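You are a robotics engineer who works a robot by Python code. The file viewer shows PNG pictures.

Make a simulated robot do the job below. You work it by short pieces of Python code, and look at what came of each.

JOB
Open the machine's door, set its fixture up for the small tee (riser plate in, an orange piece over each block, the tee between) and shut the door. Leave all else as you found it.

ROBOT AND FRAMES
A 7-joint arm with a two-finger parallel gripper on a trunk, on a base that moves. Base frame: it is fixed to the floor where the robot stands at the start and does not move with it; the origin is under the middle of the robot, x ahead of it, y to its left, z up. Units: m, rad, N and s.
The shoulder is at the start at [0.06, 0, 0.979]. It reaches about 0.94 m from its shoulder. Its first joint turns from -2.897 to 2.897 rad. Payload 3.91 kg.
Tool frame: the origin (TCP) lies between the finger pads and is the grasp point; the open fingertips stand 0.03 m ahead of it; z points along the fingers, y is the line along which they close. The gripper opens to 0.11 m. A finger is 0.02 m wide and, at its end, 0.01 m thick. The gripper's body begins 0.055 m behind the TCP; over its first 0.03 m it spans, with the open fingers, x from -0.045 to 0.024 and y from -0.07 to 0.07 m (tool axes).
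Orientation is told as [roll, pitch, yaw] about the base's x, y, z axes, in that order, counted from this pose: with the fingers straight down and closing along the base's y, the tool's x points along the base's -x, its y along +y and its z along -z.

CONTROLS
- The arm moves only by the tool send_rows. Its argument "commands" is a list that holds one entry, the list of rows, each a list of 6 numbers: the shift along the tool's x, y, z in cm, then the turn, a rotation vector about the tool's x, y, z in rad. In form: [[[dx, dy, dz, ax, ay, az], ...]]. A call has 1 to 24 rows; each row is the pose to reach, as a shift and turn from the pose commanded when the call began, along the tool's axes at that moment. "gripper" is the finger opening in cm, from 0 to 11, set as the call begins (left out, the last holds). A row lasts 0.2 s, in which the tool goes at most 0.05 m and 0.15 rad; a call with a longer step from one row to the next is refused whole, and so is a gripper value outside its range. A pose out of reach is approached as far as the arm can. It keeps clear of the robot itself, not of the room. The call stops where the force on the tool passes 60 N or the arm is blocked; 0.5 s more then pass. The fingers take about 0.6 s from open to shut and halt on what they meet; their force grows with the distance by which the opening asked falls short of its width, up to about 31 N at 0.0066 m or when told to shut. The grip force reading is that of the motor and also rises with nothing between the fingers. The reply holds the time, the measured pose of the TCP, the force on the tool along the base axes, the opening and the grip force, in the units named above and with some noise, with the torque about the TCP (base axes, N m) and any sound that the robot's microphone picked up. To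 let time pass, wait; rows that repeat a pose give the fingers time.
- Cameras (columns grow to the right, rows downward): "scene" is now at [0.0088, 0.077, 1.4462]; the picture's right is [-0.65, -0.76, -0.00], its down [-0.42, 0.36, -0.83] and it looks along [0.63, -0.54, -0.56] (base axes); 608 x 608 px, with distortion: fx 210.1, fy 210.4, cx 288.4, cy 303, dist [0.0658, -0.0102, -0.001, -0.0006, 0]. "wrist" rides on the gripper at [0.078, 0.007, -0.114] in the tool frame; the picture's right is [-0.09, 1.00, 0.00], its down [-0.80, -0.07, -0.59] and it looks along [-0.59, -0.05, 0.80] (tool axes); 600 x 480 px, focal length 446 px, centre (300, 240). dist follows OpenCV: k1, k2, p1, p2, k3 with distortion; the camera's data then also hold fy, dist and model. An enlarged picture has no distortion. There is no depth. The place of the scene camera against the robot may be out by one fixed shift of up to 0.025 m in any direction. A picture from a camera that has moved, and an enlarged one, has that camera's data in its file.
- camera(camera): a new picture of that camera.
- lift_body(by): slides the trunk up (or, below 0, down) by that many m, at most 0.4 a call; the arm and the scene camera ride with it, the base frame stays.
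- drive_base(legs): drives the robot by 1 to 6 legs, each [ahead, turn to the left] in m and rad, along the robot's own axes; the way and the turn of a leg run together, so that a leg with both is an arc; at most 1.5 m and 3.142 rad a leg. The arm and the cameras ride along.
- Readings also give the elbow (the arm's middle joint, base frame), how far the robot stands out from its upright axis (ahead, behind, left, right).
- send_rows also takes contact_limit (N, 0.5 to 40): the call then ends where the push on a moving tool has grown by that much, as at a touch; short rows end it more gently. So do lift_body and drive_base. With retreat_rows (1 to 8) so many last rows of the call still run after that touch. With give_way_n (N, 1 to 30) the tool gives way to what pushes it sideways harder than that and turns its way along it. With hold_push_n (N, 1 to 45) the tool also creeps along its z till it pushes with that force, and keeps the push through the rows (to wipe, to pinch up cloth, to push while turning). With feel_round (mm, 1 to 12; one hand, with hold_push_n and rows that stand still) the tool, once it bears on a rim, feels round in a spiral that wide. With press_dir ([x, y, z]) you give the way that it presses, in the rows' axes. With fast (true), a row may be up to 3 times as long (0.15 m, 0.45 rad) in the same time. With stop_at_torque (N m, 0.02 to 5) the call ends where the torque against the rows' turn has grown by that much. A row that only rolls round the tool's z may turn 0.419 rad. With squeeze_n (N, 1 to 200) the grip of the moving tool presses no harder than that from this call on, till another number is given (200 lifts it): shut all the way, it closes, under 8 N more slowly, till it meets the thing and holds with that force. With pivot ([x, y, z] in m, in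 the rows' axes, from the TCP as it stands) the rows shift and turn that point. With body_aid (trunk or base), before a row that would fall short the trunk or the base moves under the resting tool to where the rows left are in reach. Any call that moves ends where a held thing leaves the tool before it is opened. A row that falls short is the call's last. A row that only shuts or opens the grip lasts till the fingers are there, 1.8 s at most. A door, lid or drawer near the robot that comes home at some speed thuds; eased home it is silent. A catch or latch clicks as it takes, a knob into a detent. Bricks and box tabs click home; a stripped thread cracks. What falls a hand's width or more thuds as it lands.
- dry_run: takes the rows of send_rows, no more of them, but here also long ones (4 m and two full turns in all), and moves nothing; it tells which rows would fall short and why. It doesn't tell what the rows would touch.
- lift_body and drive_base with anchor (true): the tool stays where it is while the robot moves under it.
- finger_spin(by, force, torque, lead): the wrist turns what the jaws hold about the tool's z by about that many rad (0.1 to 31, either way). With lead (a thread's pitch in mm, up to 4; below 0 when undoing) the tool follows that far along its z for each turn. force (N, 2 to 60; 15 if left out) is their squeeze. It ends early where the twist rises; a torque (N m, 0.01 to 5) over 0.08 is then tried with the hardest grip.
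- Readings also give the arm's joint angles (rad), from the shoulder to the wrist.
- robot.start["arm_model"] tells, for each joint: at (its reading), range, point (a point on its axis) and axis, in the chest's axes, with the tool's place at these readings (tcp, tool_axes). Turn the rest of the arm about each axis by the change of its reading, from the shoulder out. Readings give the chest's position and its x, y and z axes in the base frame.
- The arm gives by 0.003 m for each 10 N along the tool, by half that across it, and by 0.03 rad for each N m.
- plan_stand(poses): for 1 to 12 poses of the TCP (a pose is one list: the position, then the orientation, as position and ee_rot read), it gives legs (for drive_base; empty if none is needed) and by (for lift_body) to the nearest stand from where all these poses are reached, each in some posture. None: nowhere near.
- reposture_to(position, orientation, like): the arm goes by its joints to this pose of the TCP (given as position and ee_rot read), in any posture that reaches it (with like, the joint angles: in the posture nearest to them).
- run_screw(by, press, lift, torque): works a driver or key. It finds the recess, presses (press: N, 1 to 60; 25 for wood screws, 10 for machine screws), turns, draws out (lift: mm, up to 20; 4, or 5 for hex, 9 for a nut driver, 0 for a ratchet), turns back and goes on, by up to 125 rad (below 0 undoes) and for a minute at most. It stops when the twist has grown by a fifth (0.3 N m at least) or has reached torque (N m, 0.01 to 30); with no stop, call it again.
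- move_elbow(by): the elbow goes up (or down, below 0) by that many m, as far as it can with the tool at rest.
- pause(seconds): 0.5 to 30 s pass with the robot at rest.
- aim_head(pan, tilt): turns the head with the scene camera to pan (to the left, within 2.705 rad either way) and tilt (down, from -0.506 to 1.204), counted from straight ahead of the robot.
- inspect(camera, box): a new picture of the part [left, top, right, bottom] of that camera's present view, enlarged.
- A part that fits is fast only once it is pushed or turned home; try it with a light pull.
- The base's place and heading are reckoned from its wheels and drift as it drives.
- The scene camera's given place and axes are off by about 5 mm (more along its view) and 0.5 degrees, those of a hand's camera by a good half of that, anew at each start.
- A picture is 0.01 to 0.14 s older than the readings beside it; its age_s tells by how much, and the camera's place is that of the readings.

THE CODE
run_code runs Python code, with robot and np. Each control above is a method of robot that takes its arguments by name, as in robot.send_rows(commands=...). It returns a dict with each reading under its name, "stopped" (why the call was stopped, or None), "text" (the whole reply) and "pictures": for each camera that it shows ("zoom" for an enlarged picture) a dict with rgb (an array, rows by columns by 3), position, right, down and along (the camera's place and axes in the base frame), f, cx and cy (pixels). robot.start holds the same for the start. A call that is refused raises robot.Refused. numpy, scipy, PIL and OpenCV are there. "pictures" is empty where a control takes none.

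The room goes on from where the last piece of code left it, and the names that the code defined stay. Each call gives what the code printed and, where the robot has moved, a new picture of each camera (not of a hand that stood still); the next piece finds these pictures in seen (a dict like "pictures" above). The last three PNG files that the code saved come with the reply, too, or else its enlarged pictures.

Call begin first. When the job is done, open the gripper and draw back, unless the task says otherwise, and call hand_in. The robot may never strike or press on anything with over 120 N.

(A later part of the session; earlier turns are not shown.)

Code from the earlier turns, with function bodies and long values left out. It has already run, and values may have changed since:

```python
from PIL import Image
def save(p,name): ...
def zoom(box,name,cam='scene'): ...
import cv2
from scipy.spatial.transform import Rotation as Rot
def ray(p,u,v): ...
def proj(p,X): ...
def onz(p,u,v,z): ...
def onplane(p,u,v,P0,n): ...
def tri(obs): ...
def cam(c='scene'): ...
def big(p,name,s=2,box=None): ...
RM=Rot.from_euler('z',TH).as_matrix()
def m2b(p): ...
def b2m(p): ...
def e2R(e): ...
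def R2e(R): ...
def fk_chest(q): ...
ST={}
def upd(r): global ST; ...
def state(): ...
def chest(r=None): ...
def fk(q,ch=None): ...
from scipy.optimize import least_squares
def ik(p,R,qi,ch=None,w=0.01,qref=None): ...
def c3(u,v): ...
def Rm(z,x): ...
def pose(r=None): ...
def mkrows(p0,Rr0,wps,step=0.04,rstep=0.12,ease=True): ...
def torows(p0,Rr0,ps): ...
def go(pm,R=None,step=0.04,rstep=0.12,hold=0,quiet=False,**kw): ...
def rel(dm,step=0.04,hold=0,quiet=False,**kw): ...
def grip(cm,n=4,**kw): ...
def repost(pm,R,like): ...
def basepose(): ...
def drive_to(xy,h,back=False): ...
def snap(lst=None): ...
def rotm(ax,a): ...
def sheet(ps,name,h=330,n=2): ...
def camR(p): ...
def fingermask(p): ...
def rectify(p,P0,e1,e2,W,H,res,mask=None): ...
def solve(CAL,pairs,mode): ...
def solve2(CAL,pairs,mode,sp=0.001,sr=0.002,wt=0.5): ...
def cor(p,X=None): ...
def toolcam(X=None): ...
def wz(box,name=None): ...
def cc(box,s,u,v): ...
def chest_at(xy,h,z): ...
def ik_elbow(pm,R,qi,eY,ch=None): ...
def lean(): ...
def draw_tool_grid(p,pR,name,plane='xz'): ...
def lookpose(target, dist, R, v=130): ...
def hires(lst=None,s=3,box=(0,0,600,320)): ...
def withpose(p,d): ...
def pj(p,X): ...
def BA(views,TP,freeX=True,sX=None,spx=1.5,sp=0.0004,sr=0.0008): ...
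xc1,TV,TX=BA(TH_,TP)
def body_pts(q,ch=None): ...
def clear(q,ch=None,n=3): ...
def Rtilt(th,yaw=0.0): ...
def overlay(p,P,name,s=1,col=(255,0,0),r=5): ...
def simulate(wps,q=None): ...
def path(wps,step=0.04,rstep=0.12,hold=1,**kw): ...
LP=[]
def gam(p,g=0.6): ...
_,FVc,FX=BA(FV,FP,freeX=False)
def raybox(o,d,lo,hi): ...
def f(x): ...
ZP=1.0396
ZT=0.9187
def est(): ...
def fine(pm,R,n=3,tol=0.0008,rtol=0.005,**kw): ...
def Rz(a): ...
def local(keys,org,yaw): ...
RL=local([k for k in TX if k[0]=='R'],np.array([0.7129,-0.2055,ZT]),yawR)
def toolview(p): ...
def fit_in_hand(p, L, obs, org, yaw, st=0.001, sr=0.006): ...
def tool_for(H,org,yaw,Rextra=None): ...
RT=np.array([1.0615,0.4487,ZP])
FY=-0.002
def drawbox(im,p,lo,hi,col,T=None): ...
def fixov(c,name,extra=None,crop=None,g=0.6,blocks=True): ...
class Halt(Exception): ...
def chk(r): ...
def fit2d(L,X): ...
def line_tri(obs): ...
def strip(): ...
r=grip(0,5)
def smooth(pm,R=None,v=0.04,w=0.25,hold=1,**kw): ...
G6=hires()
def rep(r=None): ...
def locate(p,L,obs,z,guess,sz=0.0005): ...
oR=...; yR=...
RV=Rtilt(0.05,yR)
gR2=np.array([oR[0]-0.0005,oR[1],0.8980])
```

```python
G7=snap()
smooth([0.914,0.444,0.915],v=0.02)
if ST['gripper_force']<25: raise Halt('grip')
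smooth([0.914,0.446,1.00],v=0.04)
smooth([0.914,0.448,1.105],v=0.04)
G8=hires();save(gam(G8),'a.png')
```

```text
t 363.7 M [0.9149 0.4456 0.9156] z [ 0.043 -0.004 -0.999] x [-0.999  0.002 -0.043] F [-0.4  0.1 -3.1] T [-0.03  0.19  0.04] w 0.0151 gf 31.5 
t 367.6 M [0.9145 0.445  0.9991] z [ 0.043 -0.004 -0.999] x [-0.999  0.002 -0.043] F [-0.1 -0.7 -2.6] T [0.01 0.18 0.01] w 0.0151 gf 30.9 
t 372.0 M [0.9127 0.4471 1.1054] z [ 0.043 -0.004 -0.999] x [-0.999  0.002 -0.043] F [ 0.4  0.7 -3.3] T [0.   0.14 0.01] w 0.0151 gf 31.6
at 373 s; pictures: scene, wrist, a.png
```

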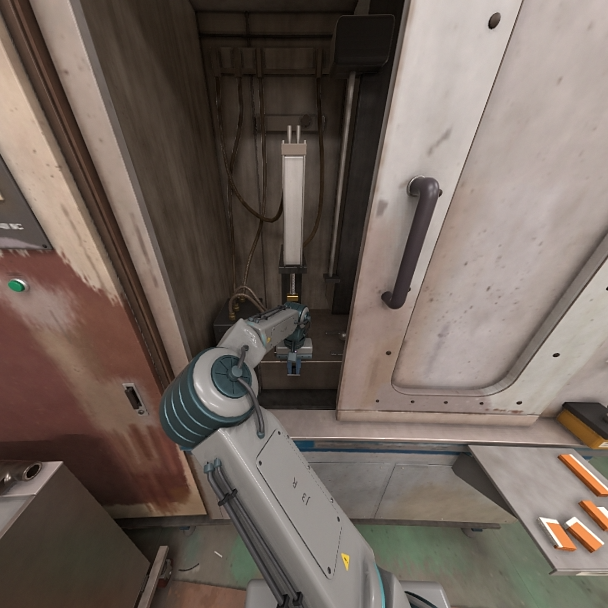

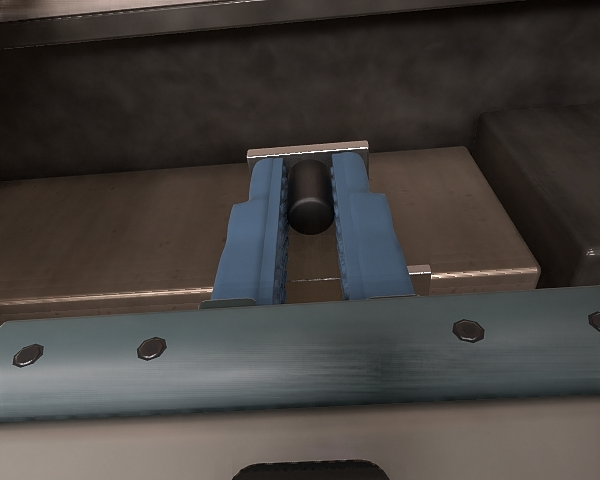

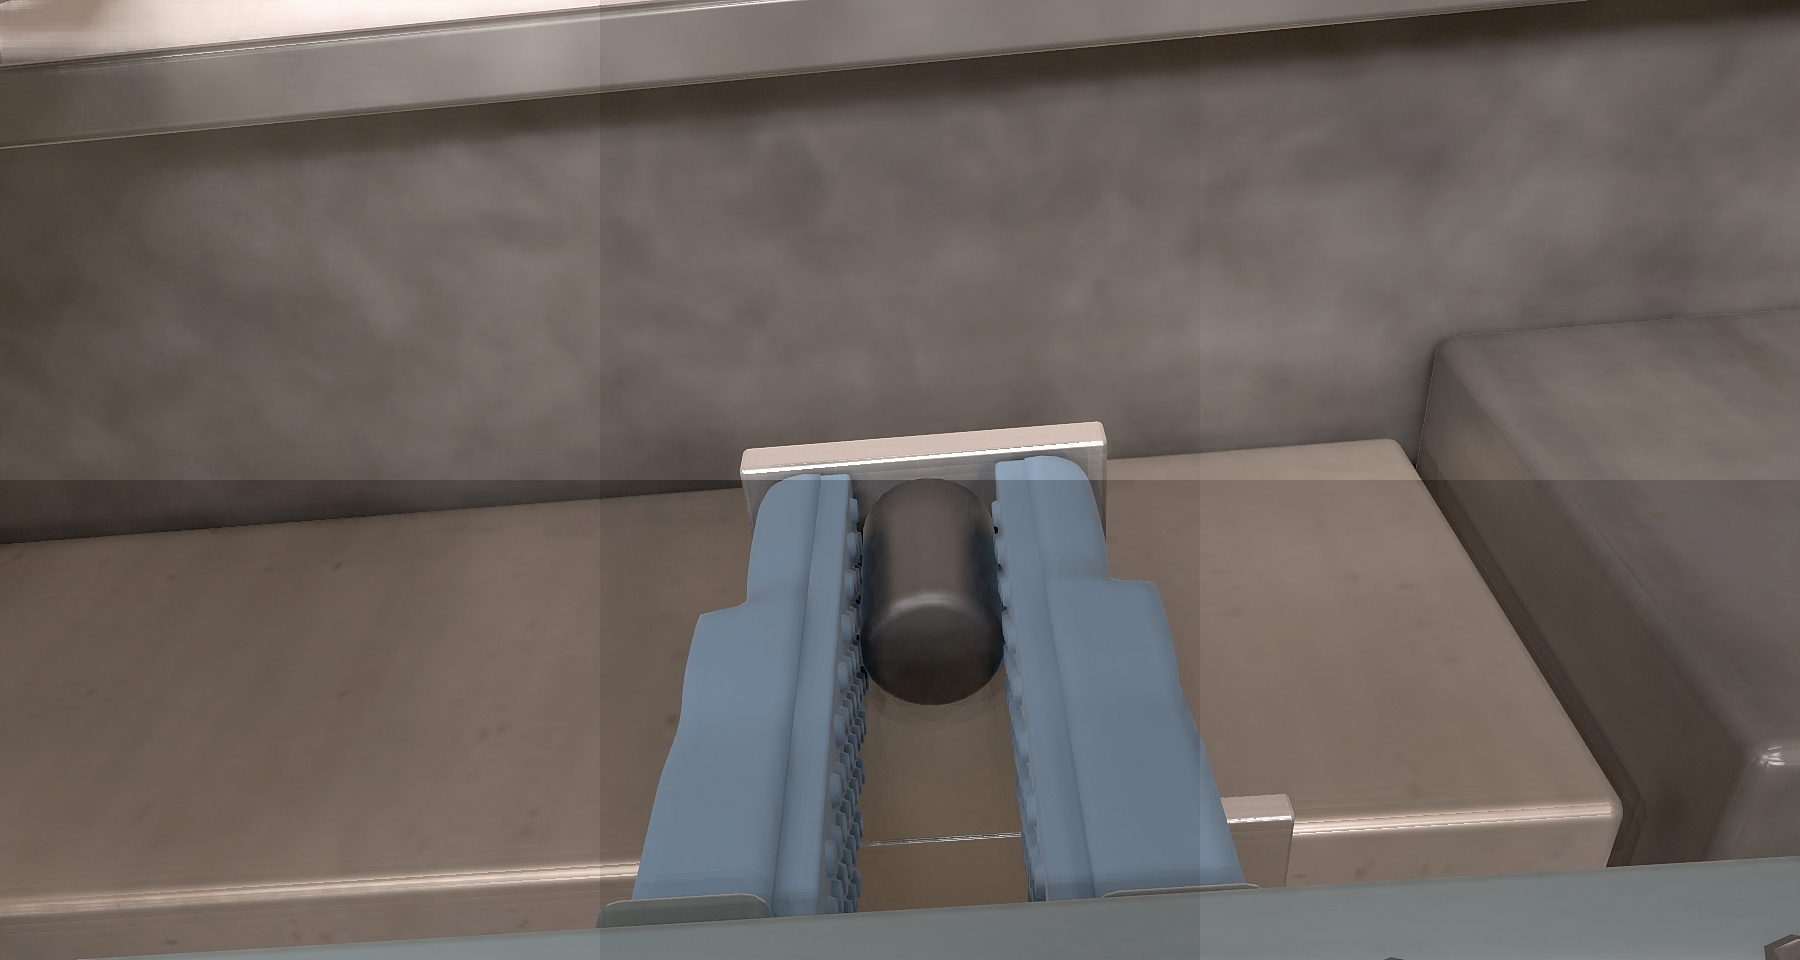

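```python
def asm(p,h): q=dict(p);q.update({k:h[k] for k in('f','cx','cy')});return q
HR=fit_in_hand(asm(G7,G8),RL,{'R_sb':(741,472),'R_sf':(1106,443),'R_fr':(1294,818),'R_k':(935,658)},oR,yR)
pm,R=tool_for(HR,RT+[0,0,0.027],FY);print(pm)
simulate([(pm,R)])
smooth(pm+[-0.07,0,0],R,v=0.04)
smooth(pm,R,v=0.02,contact_limit=6)
pm,R=tool_for(HR,RT+[0,0,0.020],FY)
chk(go(pm,R,step=0.003,contact_limit=5,hold=1));fine(pm,R,n=2,contact_limit=5)
P1=hires()
def part_T(c,H):
    Rt_=camR(c)@camR(toolcam()).T; tt=c['position']-Rt_@toolcam()['position']; return Rt_@H[0],Rt_@H[1]+tt
def riser_draw(im,c,T,col=(255,255,0)):
    drawbox(im,c,[0.0516,-0.0447,0],[0.093,0.0486,0.006],col,T);drawbox(im,c,[-0.0104,-0.0209,0],[0.0516,0.0209,0.006],col,T)
c=cor(P1);fixov(c,'a.png',lambda im: riser_draw(im,c,part_T(c,HR)))
```

```text
in hand: d rot mrad, mm [-3.7  7.9  2.2 -1.4 -0.7  0.3] res px [ 1.7  1.8 -1.2  0.7  0.5  1.5 -0.7 -3.1]
[1.0605 0.4485 1.1031]
sim end q [ 2.5  -1.12  1.98  0.99  0.99  1.46 -0.24] worst (('pad', 'wrist', 0.017), array([1.061, 0.449, 1.103]))
t 376.1 M [0.9918 0.4482 1.1031] z [ 0.053  0.004 -0.999] x [-0.999  0.002 -0.053] F [-0.1  0.2 -2.5] T [0.01 0.16 0.  ] w 0.0151 gf 31.0 
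t 382.6 M [1.0597 0.4483 1.1038] z [ 0.05   0.004 -0.999] x [-0.999  0.002 -0.05 ] F [ 0.1  0.8 -3.2] T [-0.    0.16 -0.01] w 0.0151 gf 31.3 
t 383.7 M [1.0615 0.4489 1.0956] z [ 0.055  0.002 -0.998] x [-0.998  0.002 -0.055] F [ 0.8 -0.2 -2.7] T [-0.03  0.15  0.03] w 0.0151 gf 30.5 
fine: err mm [ 0.3 -1.4 -0.1] rot mrad [-0.   2.1  0.4] iters 2
at 387 s; pictures: scene, wrist, a.png
```

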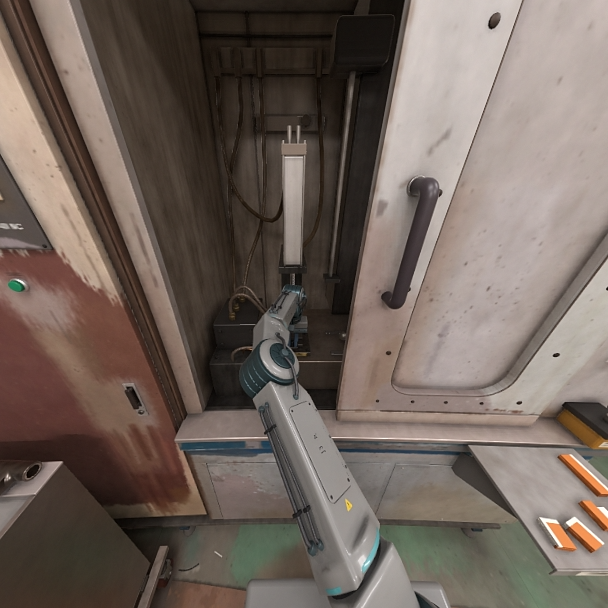

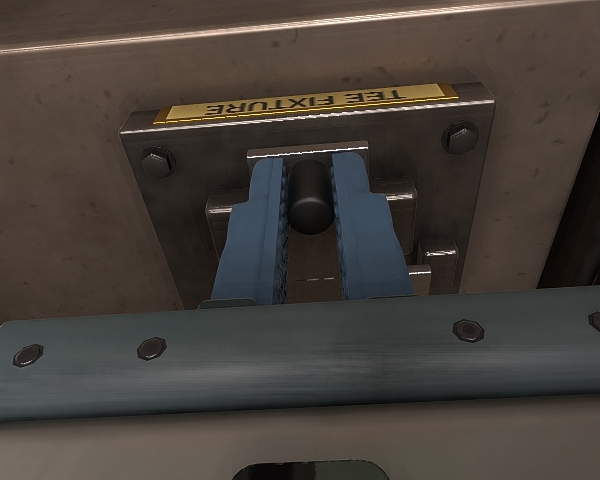

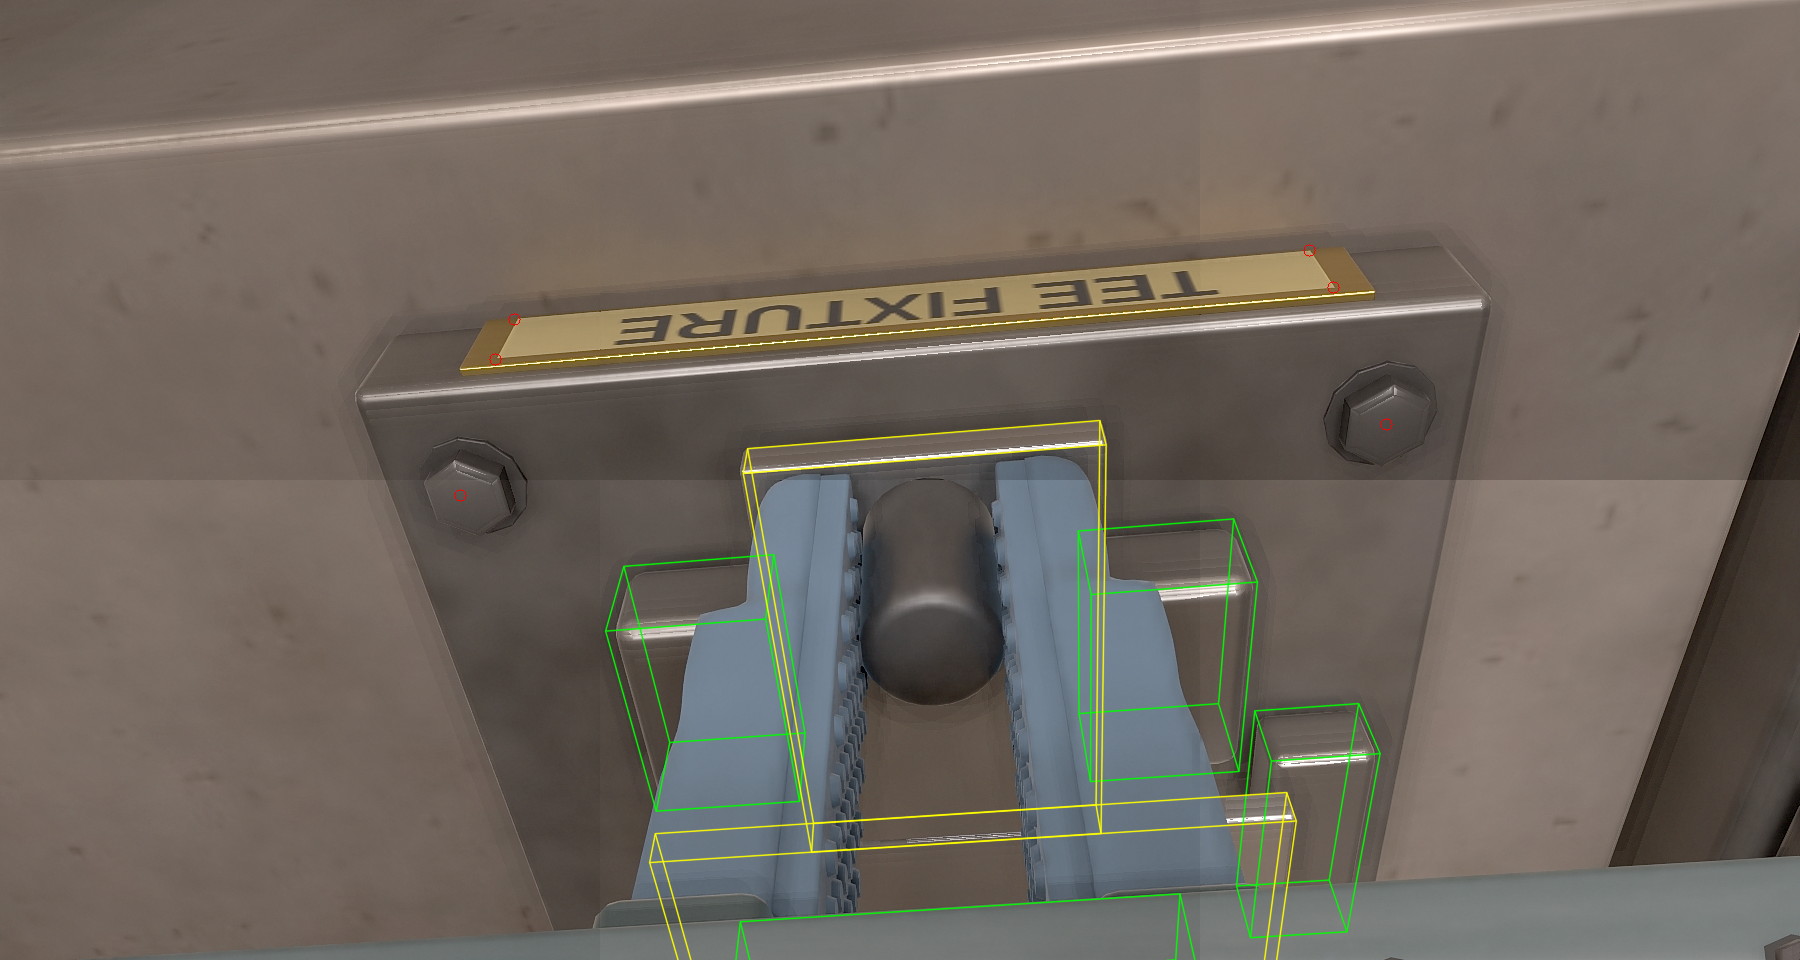

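```python
def part_pose(H):
    state();t,Rr=est();R=RM.T@Rr@H[0];o=b2m(Rr@H[1]+t);e=Rot.from_matrix(R).as_rotvec()
    return o,e
def nudge(dm,drot=(0,0,0),n=2,hold=1,piv=None,**kw):
    t,Rr=pose();d=Rr.T@RM@np.array(dm,float);rv=Rr.T@RM@np.array(drot,float)
    rows=[[float(x) for x in np.r_[d*100*i/n,rv*i/n]] for i in range(1,n+1)];rows+=[rows[-1]]*hold
    if piv is not None: kw['pivot']=[float(x) for x in piv]
    return upd(robot.send_rows(commands=[rows],**kw))
def show(H,tg): o,e=part_pose(H);print('part - target mm',((o-tg)*1000).round(1),'rot mrad',(e*1000).round(1),'F',(RM.T@np.array(ST['mean force'])).round(1),'T',(RM.T@np.array(ST['ft_torque'])).round(2),'gf',ST['gripper_force']);return o-tg,e
show(HR,RT)
nudge([0,-0.001,-0.002],contact_limit=4);show(HR,RT)
for i in range(3):
    r=nudge([0,0,-0.002],n=3,contact_limit=4);d,e=show(HR,RT)
    if r['stopped']: rep(r);break
```

```text
part - target mm [-0.2  1.4 20.2] rot mrad [ 0.1 -2.1 -2.4] F [ 0.1  0.3 -2.6] T [0.   0.15 0.  ] gf 31.0
part - target mm [-1.4  0.5 19.7] rot mrad [ 1.3 -1.6 -1.8] F [-0.   0.1 -3.2] T [-0.01  0.14  0.01] gf 31.0
part - target mm [ 0.6 -0.1 17.4] rot mrad [ 0.9 -1.1 -2.9] F [-0.5 -0.  -3. ] T [-0.02  0.17  0.03] gf 31.0
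part - target mm [ 1.2  0.1 16.2] rot mrad [-1.6 -7.5 -2.4] F [-0.1  0.  -0.7] T [-0.1  -0.07  0.  ] gf 30.8
part - target mm [ 0.7 -0.2 13.4] rot mrad [ -0.7 -14.5  -1.9] F [0.7 0.  1. ] T [-0.08 -0.28  0.04] gf 30.6
at 393 s; pictures: scene, wrist
```

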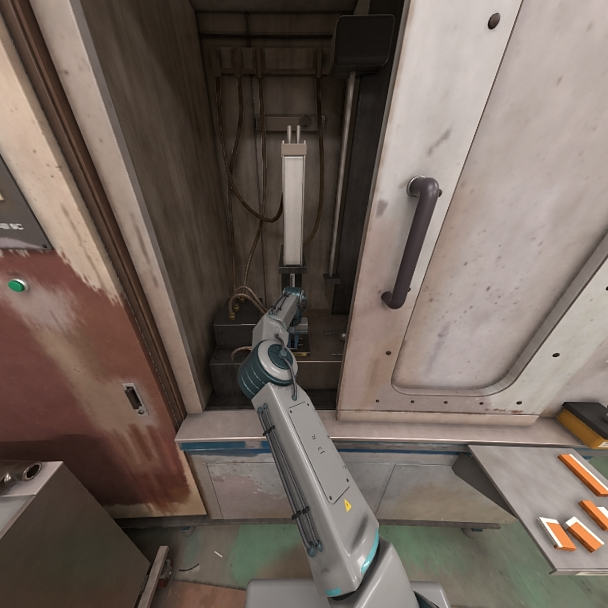

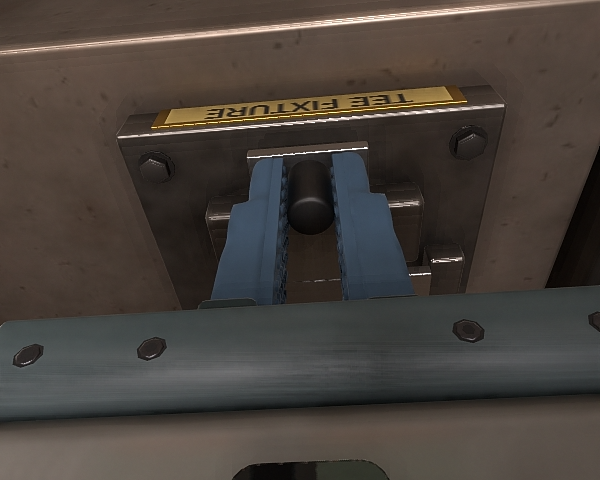

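```python
nudge([0,0,0.0025],n=2);show(HR,RT)
nudge([-0.0013,0,0.0005],n=2);show(HR,RT)
for i in range(10):
    r=nudge([0,0,-0.0015],n=3,contact_limit=4);d,e=show(HR,RT)
    if r['stopped'] or (RM.T@np.array(ST['mean force']))[2]>-1.2: break
```

```text
part - target mm [-0.2  1.8 14.2] rot mrad [ 1.4 -1.8 -3.1] F [-0.5  0.4 -2.5] T [-0.05  0.11 -0.01] gf 31.3
part - target mm [-1.   0.1 15.5] rot mrad [ 1.8 -1.2 -3.4] F [ 0.1  0.2 -3.2] T [-0.01  0.19  0.03] gf 30.9
part - target mm [-0.8 -0.3 14.3] rot mrad [ 2.  -3.1 -1.6] F [-0.2  1.5 -2.4] T [ 0.06  0.11 -0.01] gf 31.1
part - target mm [-0.9  0.1 14.3] rot mrad [-0.1 -6.5 -0.5] F [-0.6  0.7 -1.1] T [-0.04  0.03  0.  ] gf 31.3
at 399 s; pictures: scene, wrist
```

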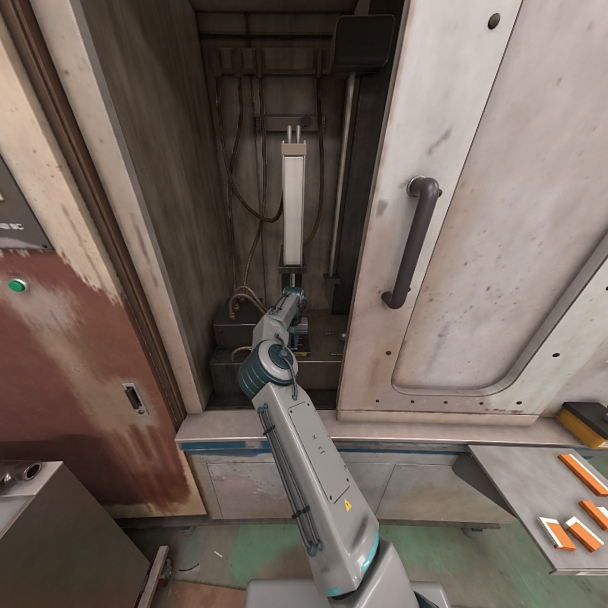

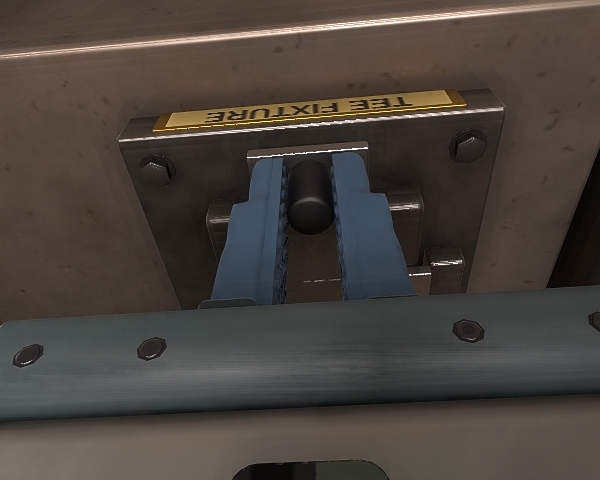

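```python
LBX=1.0473
def label_rect(c,res=0.0001):
    P0=m2b([LBX,0.390,1.040]);im,m=rectify(dict(c,cx=c['cx']-.5,cy=c['cy']-.5),P0,RM[:,1],np.array([0,0,-1.]),1180,210,res,np.full(c['rgb'].shape[:2],255,np.uint8))
    return im,m,P0
REFL=label_rect(FVc[2])[0]
def label_obs(c):
    im,m,P0=label_rect(c);g=lambda a: cv2.GaussianBlur(a[...,1].astype(np.float32),(0,0),2.0)
    A,B=g(REFL),g(im);out=[]
    for x0,x1 in [(25,120),(170,330),(330,490),(520,690),(700,860),(840,1010),(1075,1160)]:
        y0,y1=45,165
        T=A[y0:y1,x0:x1];S=B[max(0,y0-40):y1+40,max(0,x0-20):x1+20]
        if m[y0:y1,x0:x1].min()==0: continue
        r=cv2.matchTemplate(S,T,cv2.TM_CCOEFF_NORMED);_,mx,_,(i,j)=cv2.minMaxLoc(r)
        if mx<0.8: continue
        dx=i+max(0,x0-20)-x0;dy=j+max(0,y0-40)-y0;xc_,yc_=(x0+x1)/2,(y0+y1)/2
        f=lambda x,y:P0+RM[:,1]*x*1e-4+np.array([0,0,-1.])*y*1e-4
        out.append((f(xc_,yc_),pj(c,f(xc_+dx,yc_+dy))[0]))
    return out
def refine(c,obs,sp=0.0006,sr=0.001):
    P=np.array([o[0] for o in obs]);U=np.array([o[1] for o in obs],float)
    def wp(x):
        q=withpose(c,np.r_[x[:3],0,0,0]); piv=P.mean(0); q['position']=piv+Rot.from_rotvec(x[:3]).as_matrix()@(c['position']-piv)+x[3:]; return q
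    f=lambda x: np.r_[((pj(wp(x),P)-U)/1.0).ravel(),x[:3]/sr,x[3:]/sp]
    s=least_squares(f,np.zeros(6),x_scale=0.001,loss='soft_l1');print('refine n',len(P),'rot',(RM.T@s.x[:3]*1000).round(1),'shift',(RM.T@s.x[3:]*1000).round(2),'res',abs(s.fun[:-6]).max().round(1));return wp(s.x)
P2=hires();c=cor(P2);c=refine(c,label_obs(c))
T=part_T(c,HR);print(((b2m(T[1])-RT)*1000).round(1),Rot.from_matrix(RM.T@T[0]).as_rotvec()*1000)
fixov(c,'a.png',lambda im: riser_draw(im,c,T),crop=(500,380,1500,960))
im=Image.open('a.png');im.resize((1800,1044),Image.LANCZOS).save('a.png')
```

```text
refine n 7 rot [-0.  0. -0.] shift [ 0.22 -0.12 -0.36] res 0.5
[-0.7 -0.  14. ] [-0.1142 -6.5419 -0.6258]
at 400 s; pictures: scene, wrist, a.png
```

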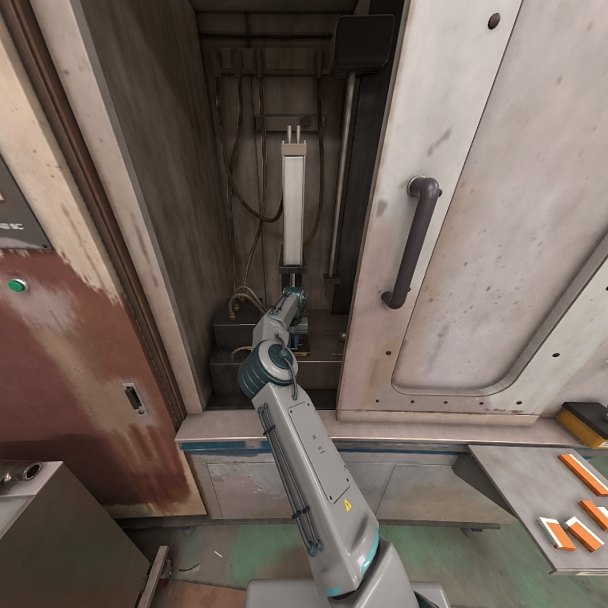

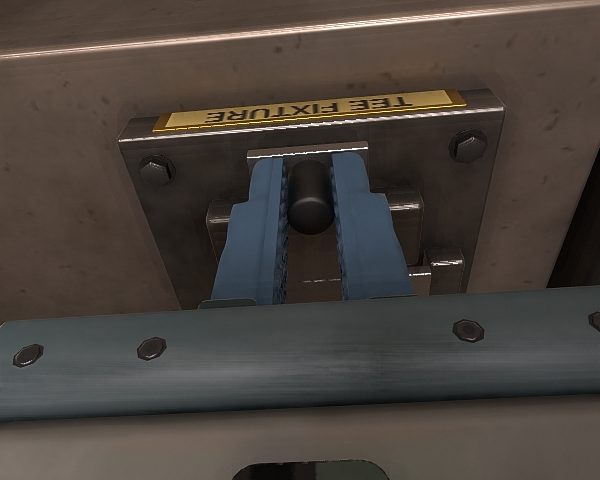

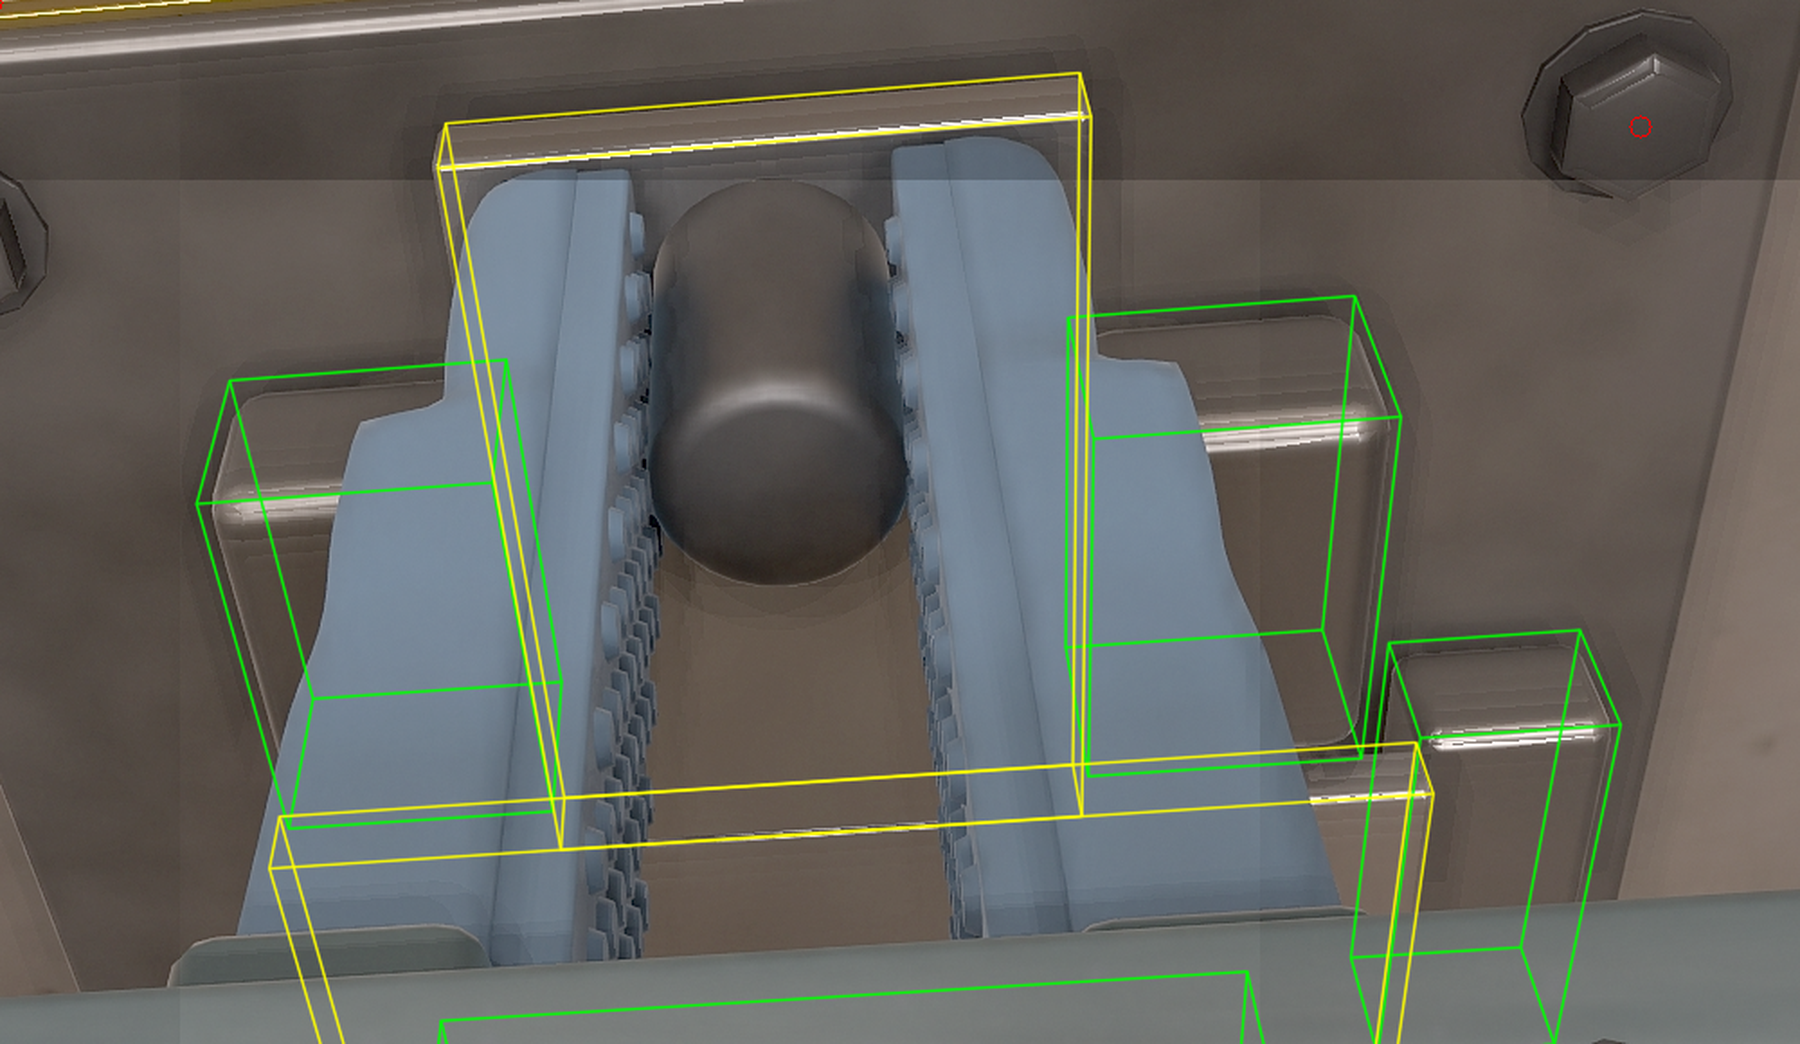

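```python
def ft(n=8):
    Fs=[];Ts=[]
    for i in range(n):
        r=state();Fs.append(RM.T@np.array(r['mean force']));Ts.append(RM.T@np.array(r['ft_torque']))
    return np.mean(Fs,0),np.mean(Ts,0)
F0,T0=np.array([0,0,-3.05]),np.array([-0.005,0.158,0.0])
def contact(F0,T0,n=10,zc=None):
    F,T=ft(n);F=F-F0;T=T-T0;t=b2m(ST['position']);dz=(ZP+0.016 if zc is None else zc)-t[2]
    # T = r x F
    rx=(dz*F[0]-T[1])/F[2];ry=(T[0]+dz*F[1])/F[2]
    print('dF',F.round(2),'dT',T.round(3),'contact at',round(t[0]+rx,4),round(t[1]+ry,4));return F,T
contact(F0,T0)
nudge([0,0,-0.0015],n=3,contact_limit=4);show(HR,RT);contact(F0,T0)
```

```text
dF [-1.31  0.29  1.9 ] dT [-0.041 -0.15  -0.017] contact at 1.1627 0.4213
part - target mm [-0.9  0.  11.4] rot mrad [ 3.4 -1.5 -1.3] F [ 0.   0.6 -3.4] T [0.01 0.14 0.04] gf 31.2
dF [-0.06  1.24 -0.17] dT [ 0.044 -0.013  0.017] contact at 0.9715 0.4274
at 411 s; pictures: scene, wrist
```

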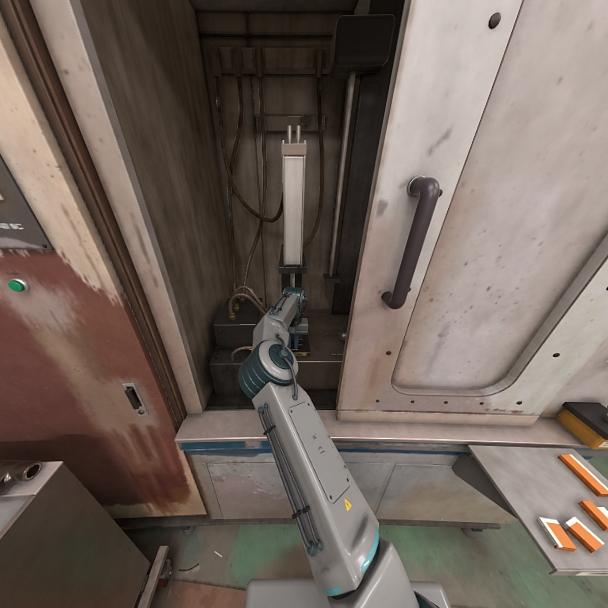

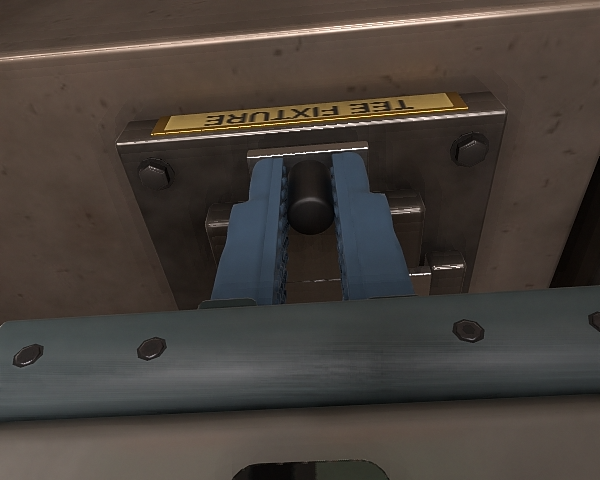

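```python
nudge([0,0.0004,-0.001],n=2,contact_limit=4)
for i in range(10):
    r=nudge([0,0,-0.002],n=3,contact_limit=4);d,e=show(HR,RT)
    if r['stopped'] or (RM.T@np.array(ST['mean force']))[2]>-0.5: break
```

```text
part - target mm [-1.2  0.7  8.1] rot mrad [ 1.7 -2.7 -3. ] F [-0.3 -0.3 -2.6] T [-0.04  0.14  0.04] gf 31.1
part - target mm [-1.1  0.8  5.8] rot mrad [ 1.7 -0.8 -2.8] F [-0.1  0.4 -3.1] T [-0.02  0.16 -0.01] gf 31.2
part - target mm [-0.8  1.2  4.4] rot mrad [ 2.2 -1.1 -3.1] F [-0.3  0.1 -2.8] T [ 0.02  0.13 -0.01] gf 30.9
part - target mm [-1.1  1.2  2. ] rot mrad [ 2.  -1.6 -2.6] F [-0.9 -0.1 -3.1] T [0.01 0.15 0.01] gf 30.8
part - target mm [-0.8  0.2  1.2] rot mrad [ 0.  -2.7 -3. ] F [ 0.4 -0.5 -1.6] T [-0.04  0.11  0.01] gf 31.0
part - target mm [-1.6  0.5  2.5] rot mrad [ 1.6 -2.1 -2.1] F [-0.3  0.  -3.2] T [-0.01  0.14 -0.02] gf 31.2
at 421 s; pictures: scene, wrist
```

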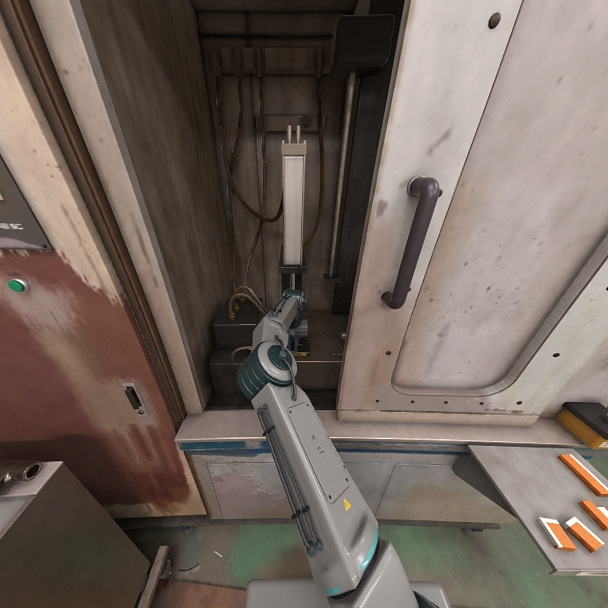

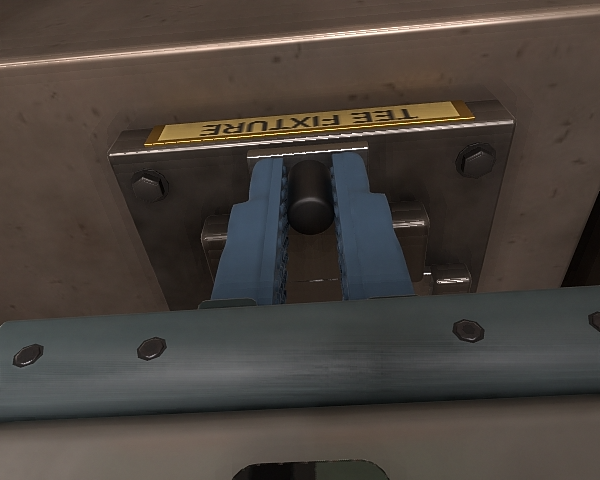

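```python
nudge([0.0003,0,-0.002],n=3);show(HR,RT)
chk(grip(2.8,4))
chk(rel([0,0,0.028],step=0.007))
chk(path([([1.02,0.455,1.14],Rtilt(0.2)),LP[0]],step=0.02,gripper=11))
P3=hires();c=cor(P3);c=refine(c,label_obs(c))
fixov(c,'a.png',lambda im: riser_draw(im,c,(RM@Rz(FY),m2b(RT))),crop=(450,200,1350,850),blocks=False)
im=Image.open('a.png');im.resize((1500,1083),Image.LANCZOS).save('a.png')
```

```text
part - target mm [-1.1  0.5  1.4] rot mrad [ 1.2 -2.6 -2.2] F [-0.4  0.3 -2.6] T [-0.02  0.17  0.03] gf 30.8
t 424.0 M [1.061  0.4499 1.0767] z [ 0.056  0.003 -0.998] x [-0.998  0.002 -0.056] F [ 0.  -0.9  1.1] T [ 0.04 -0.01  0.04] w 0.0279 gf 0.0 
   > mean force: [0.2, -0.1, -0.06]
t 425.5 M [1.0596 0.4474 1.1057] z [ 0.054  0.003 -0.999] x [-0.999  0.001 -0.054] F [ 0.4 -0.5  1.2] T [-0.01 -0.    0.  ] w 0.0279 gf 0.1 
t 427.1 M [1.0123 0.4605 1.1591] z [ 0.251  0.001 -0.968] x [-0.968 -0.001 -0.251] F [0.2 0.1 0.5] T [ 0.01 -0.01  0.  ] w 0.11 gf 0.1 
   elbow [0.619 0.552 1.37 ] [('hose_b', 'body', 0.058), ('hose', 'body', 0.062), ('pad', 'body', 0.07)]
refine n 7 rot [-0.2 -0.   0.3] shift [ 0.31  0.42 -0.16] res 0.9
at 428 s; pictures: scene, wrist, a.png
```

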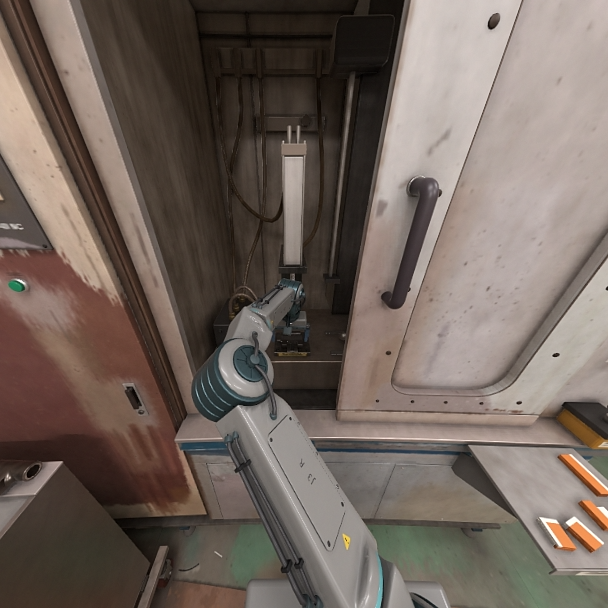

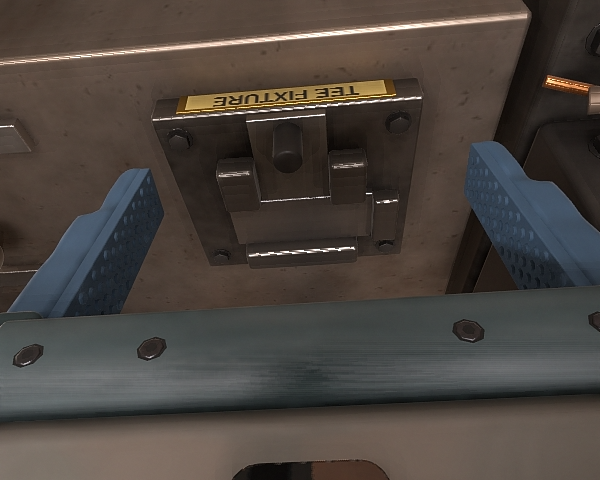

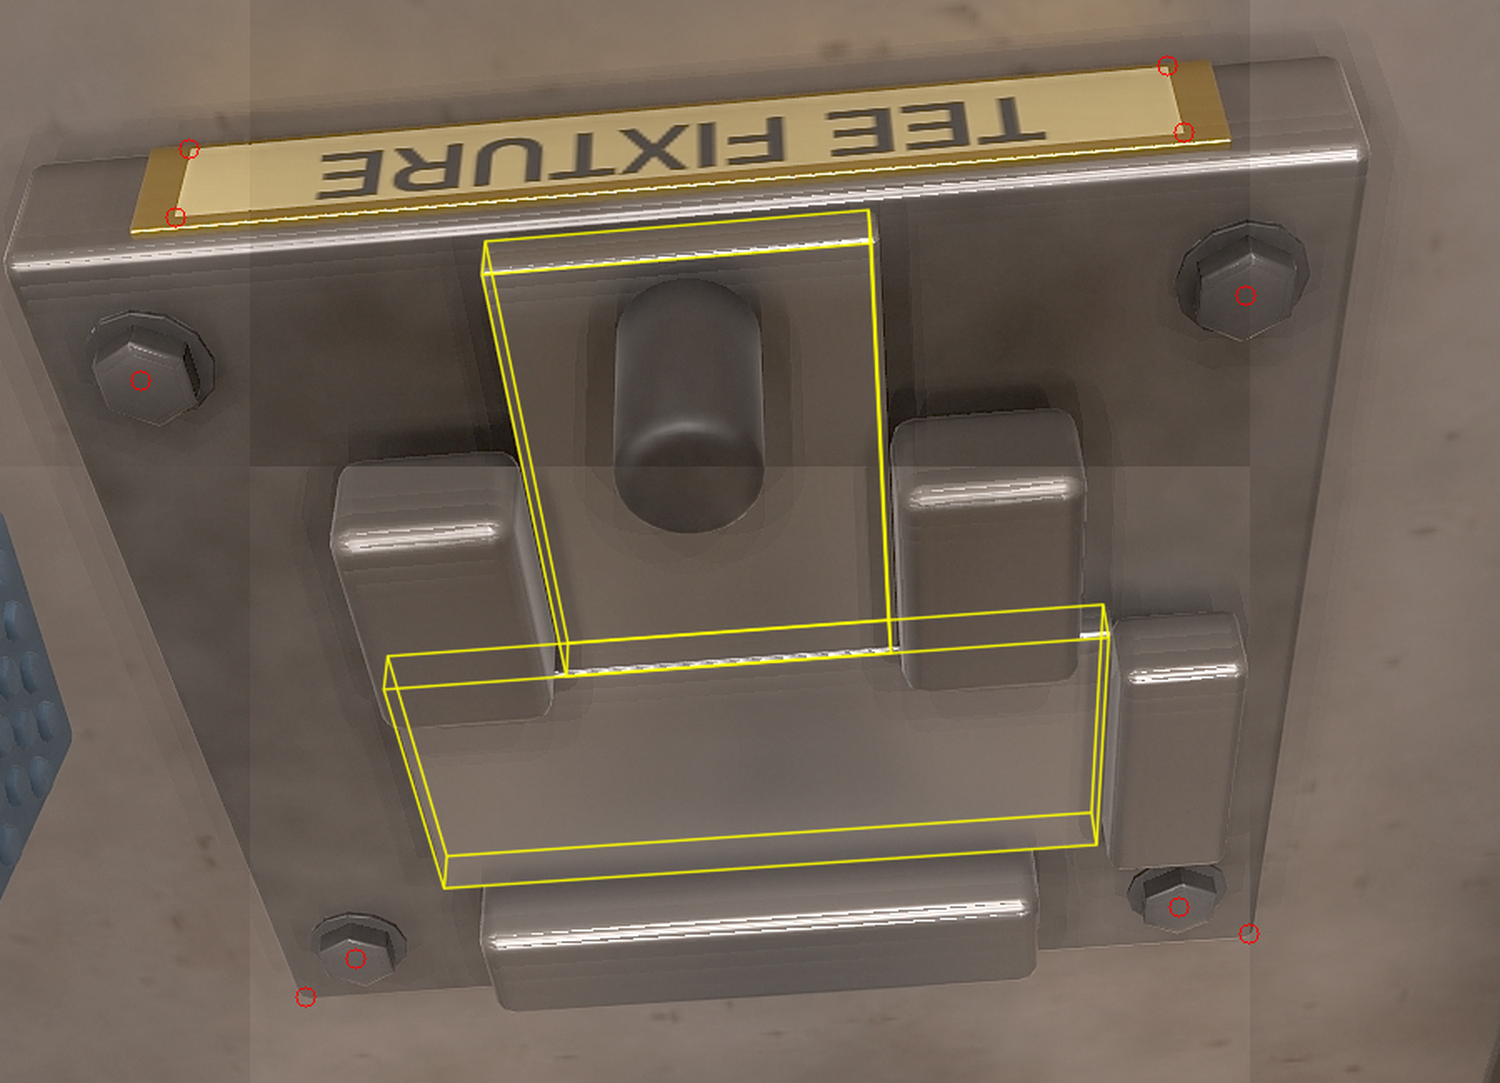

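```python
def fingertip_tcp(center_xy,zlow,th,yaw,ahead=0.0):
    # TCP such that the lowest finger corner is at zlow and 'ahead' m past center (along the heading)
    fw=np.array([np.cos(yaw),np.sin(yaw),0]);h=0.03*np.sin(th)-0.01*np.cos(th);dz=0.03*np.cos(th)+0.01*np.sin(th)
    return np.array([center_xy[0],center_xy[1],zlow+dz])+fw*(ahead-h)
cD=np.mean([TX[k] for k in('D_fl','D_fr','D_bl','D_br')],0);d=(TX['D_bl']+TX['D_br']-TX['D_fl']-TX['D_fr']);yD=np.arctan2(d[1],d[0]);print(cD,yD)
th=0.45;RD1=Rtilt(th,yD);gD1=fingertip_tcp(cD,ZT+0.003,th,yD,-0.005)
newD=np.array([0.695,-0.165]);RD2=Rtilt(th,-np.pi/2);gD2=fingertip_tcp(newD,ZT+0.003,th,-np.pi/2,-0.005)
OUT=[([0.88,0.46,1.17],Rtilt(0.35)),([0.70,0.46,1.18],Rtilt(0.3)),([0.66,0.20,1.18],Rtilt(0.3,-0.1)),([0.60,-0.05,1.15],Rtilt(0.3,0.0))]
q=simulate(OUT);q=simulate([(gD1+[0,0,0.06],RD1),(gD1,RD1)],q);q=simulate([(gD1+[0,0,0.05],RD1),(gD2+[0,0,0.05],RD2),(gD2,RD2)],q)
chk(path(OUT[:2]));chk(path(OUT[2:]))
chk(path([(gD1+[0,0,0.06],RD1)],gripper=4.6))
chk(path([(gD1+[0,0,0.028],RD1)],step=0.015));fine(gD1+[0,0,0.028],RD1,n=2)
G=hires();overlay(cor(G),TX,'a.png');im=Image.open('a.png');im.resize((1200,640),Image.LANCZOS).save('a.png')
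```

```text
[ 0.7065 -0.3271  0.9353] 0.0071681465403583755
sim end q [ 1.59  0.17  0.42  2.07  0.29  0.83 -1.37] worst (('hose_b', 'body', 0.081), array([0.979, 0.461, 1.16 ]))
sim end q [ 1.4   1.16  0.33  0.96  0.16  0.92 -1.39] worst (('oil', 'body', 0.047), array([ 0.697, -0.327,  1.013]))
sim end q [ 0.48  0.81 -0.58  1.89  0.55  0.21  0.21] worst (('handle', 'elbow', 0.043), array([ 0.695, -0.156,  0.953]))
t 430.4 M [0.6976 0.4602 1.1798] z [ 0.297  0.002 -0.955] x [-0.955 -0.    -0.297] F [-0.2  0.5 -0.8] T [-0.02 -0.05  0.03] w 0.11 gf 0.1 
   elbow [0.316 0.6   1.402] [('door', 'body', 0.134), ('handle', 'body', 0.182), ('jamb', 'body', 0.264)]
t 433.7 M [ 0.6018 -0.0488  1.1511] z [ 0.294 -0.003 -0.956] x [-0.956  0.004 -0.294] F [-0.8 -0.6  0. ] T [-0.02 -0.01 -0.02] w 0.11 gf 0.0 
   elbow [0.406 0.223 1.524] [('door', 'body', 0.192), ('handle', 'fore', 0.274), ('tray', 'body', 0.275)]
t 436.2 M [ 0.6968 -0.3282  1.0131] z [ 0.436  0.004 -0.9  ] x [-0.9   -0.014 -0.436] F [-0.3 -0.5  0.4] T [-0.03 -0.01 -0.02] w 0.0458 gf 0.1 
   elbow [ 0.46  -0.024  1.299] [('oil', 'body', 0.047), ('valve', 'body', 0.101), ('door', 'body', 0.107)]
t 437.2 M [ 0.6988 -0.3276  0.981 ] z [ 0.435  0.    -0.9  ] x [-0.9   -0.005 -0.435] F [ 0.2  0.2 -0.7] T [ 0.03  0.02 -0.02] w 0.0458 gf 0.1 
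   elbow [ 0.461 -0.032  1.287] [('oil', 'body', 0.047), ('tray', 'body', 0.098), ('door', 'body', 0.107)]
fine: err mm [-0.3 -0.5 -0. ] rot mrad [ 1.9 -0.6  3.1] iters 0
at 438 s; pictures: scene, wrist, a.png
```

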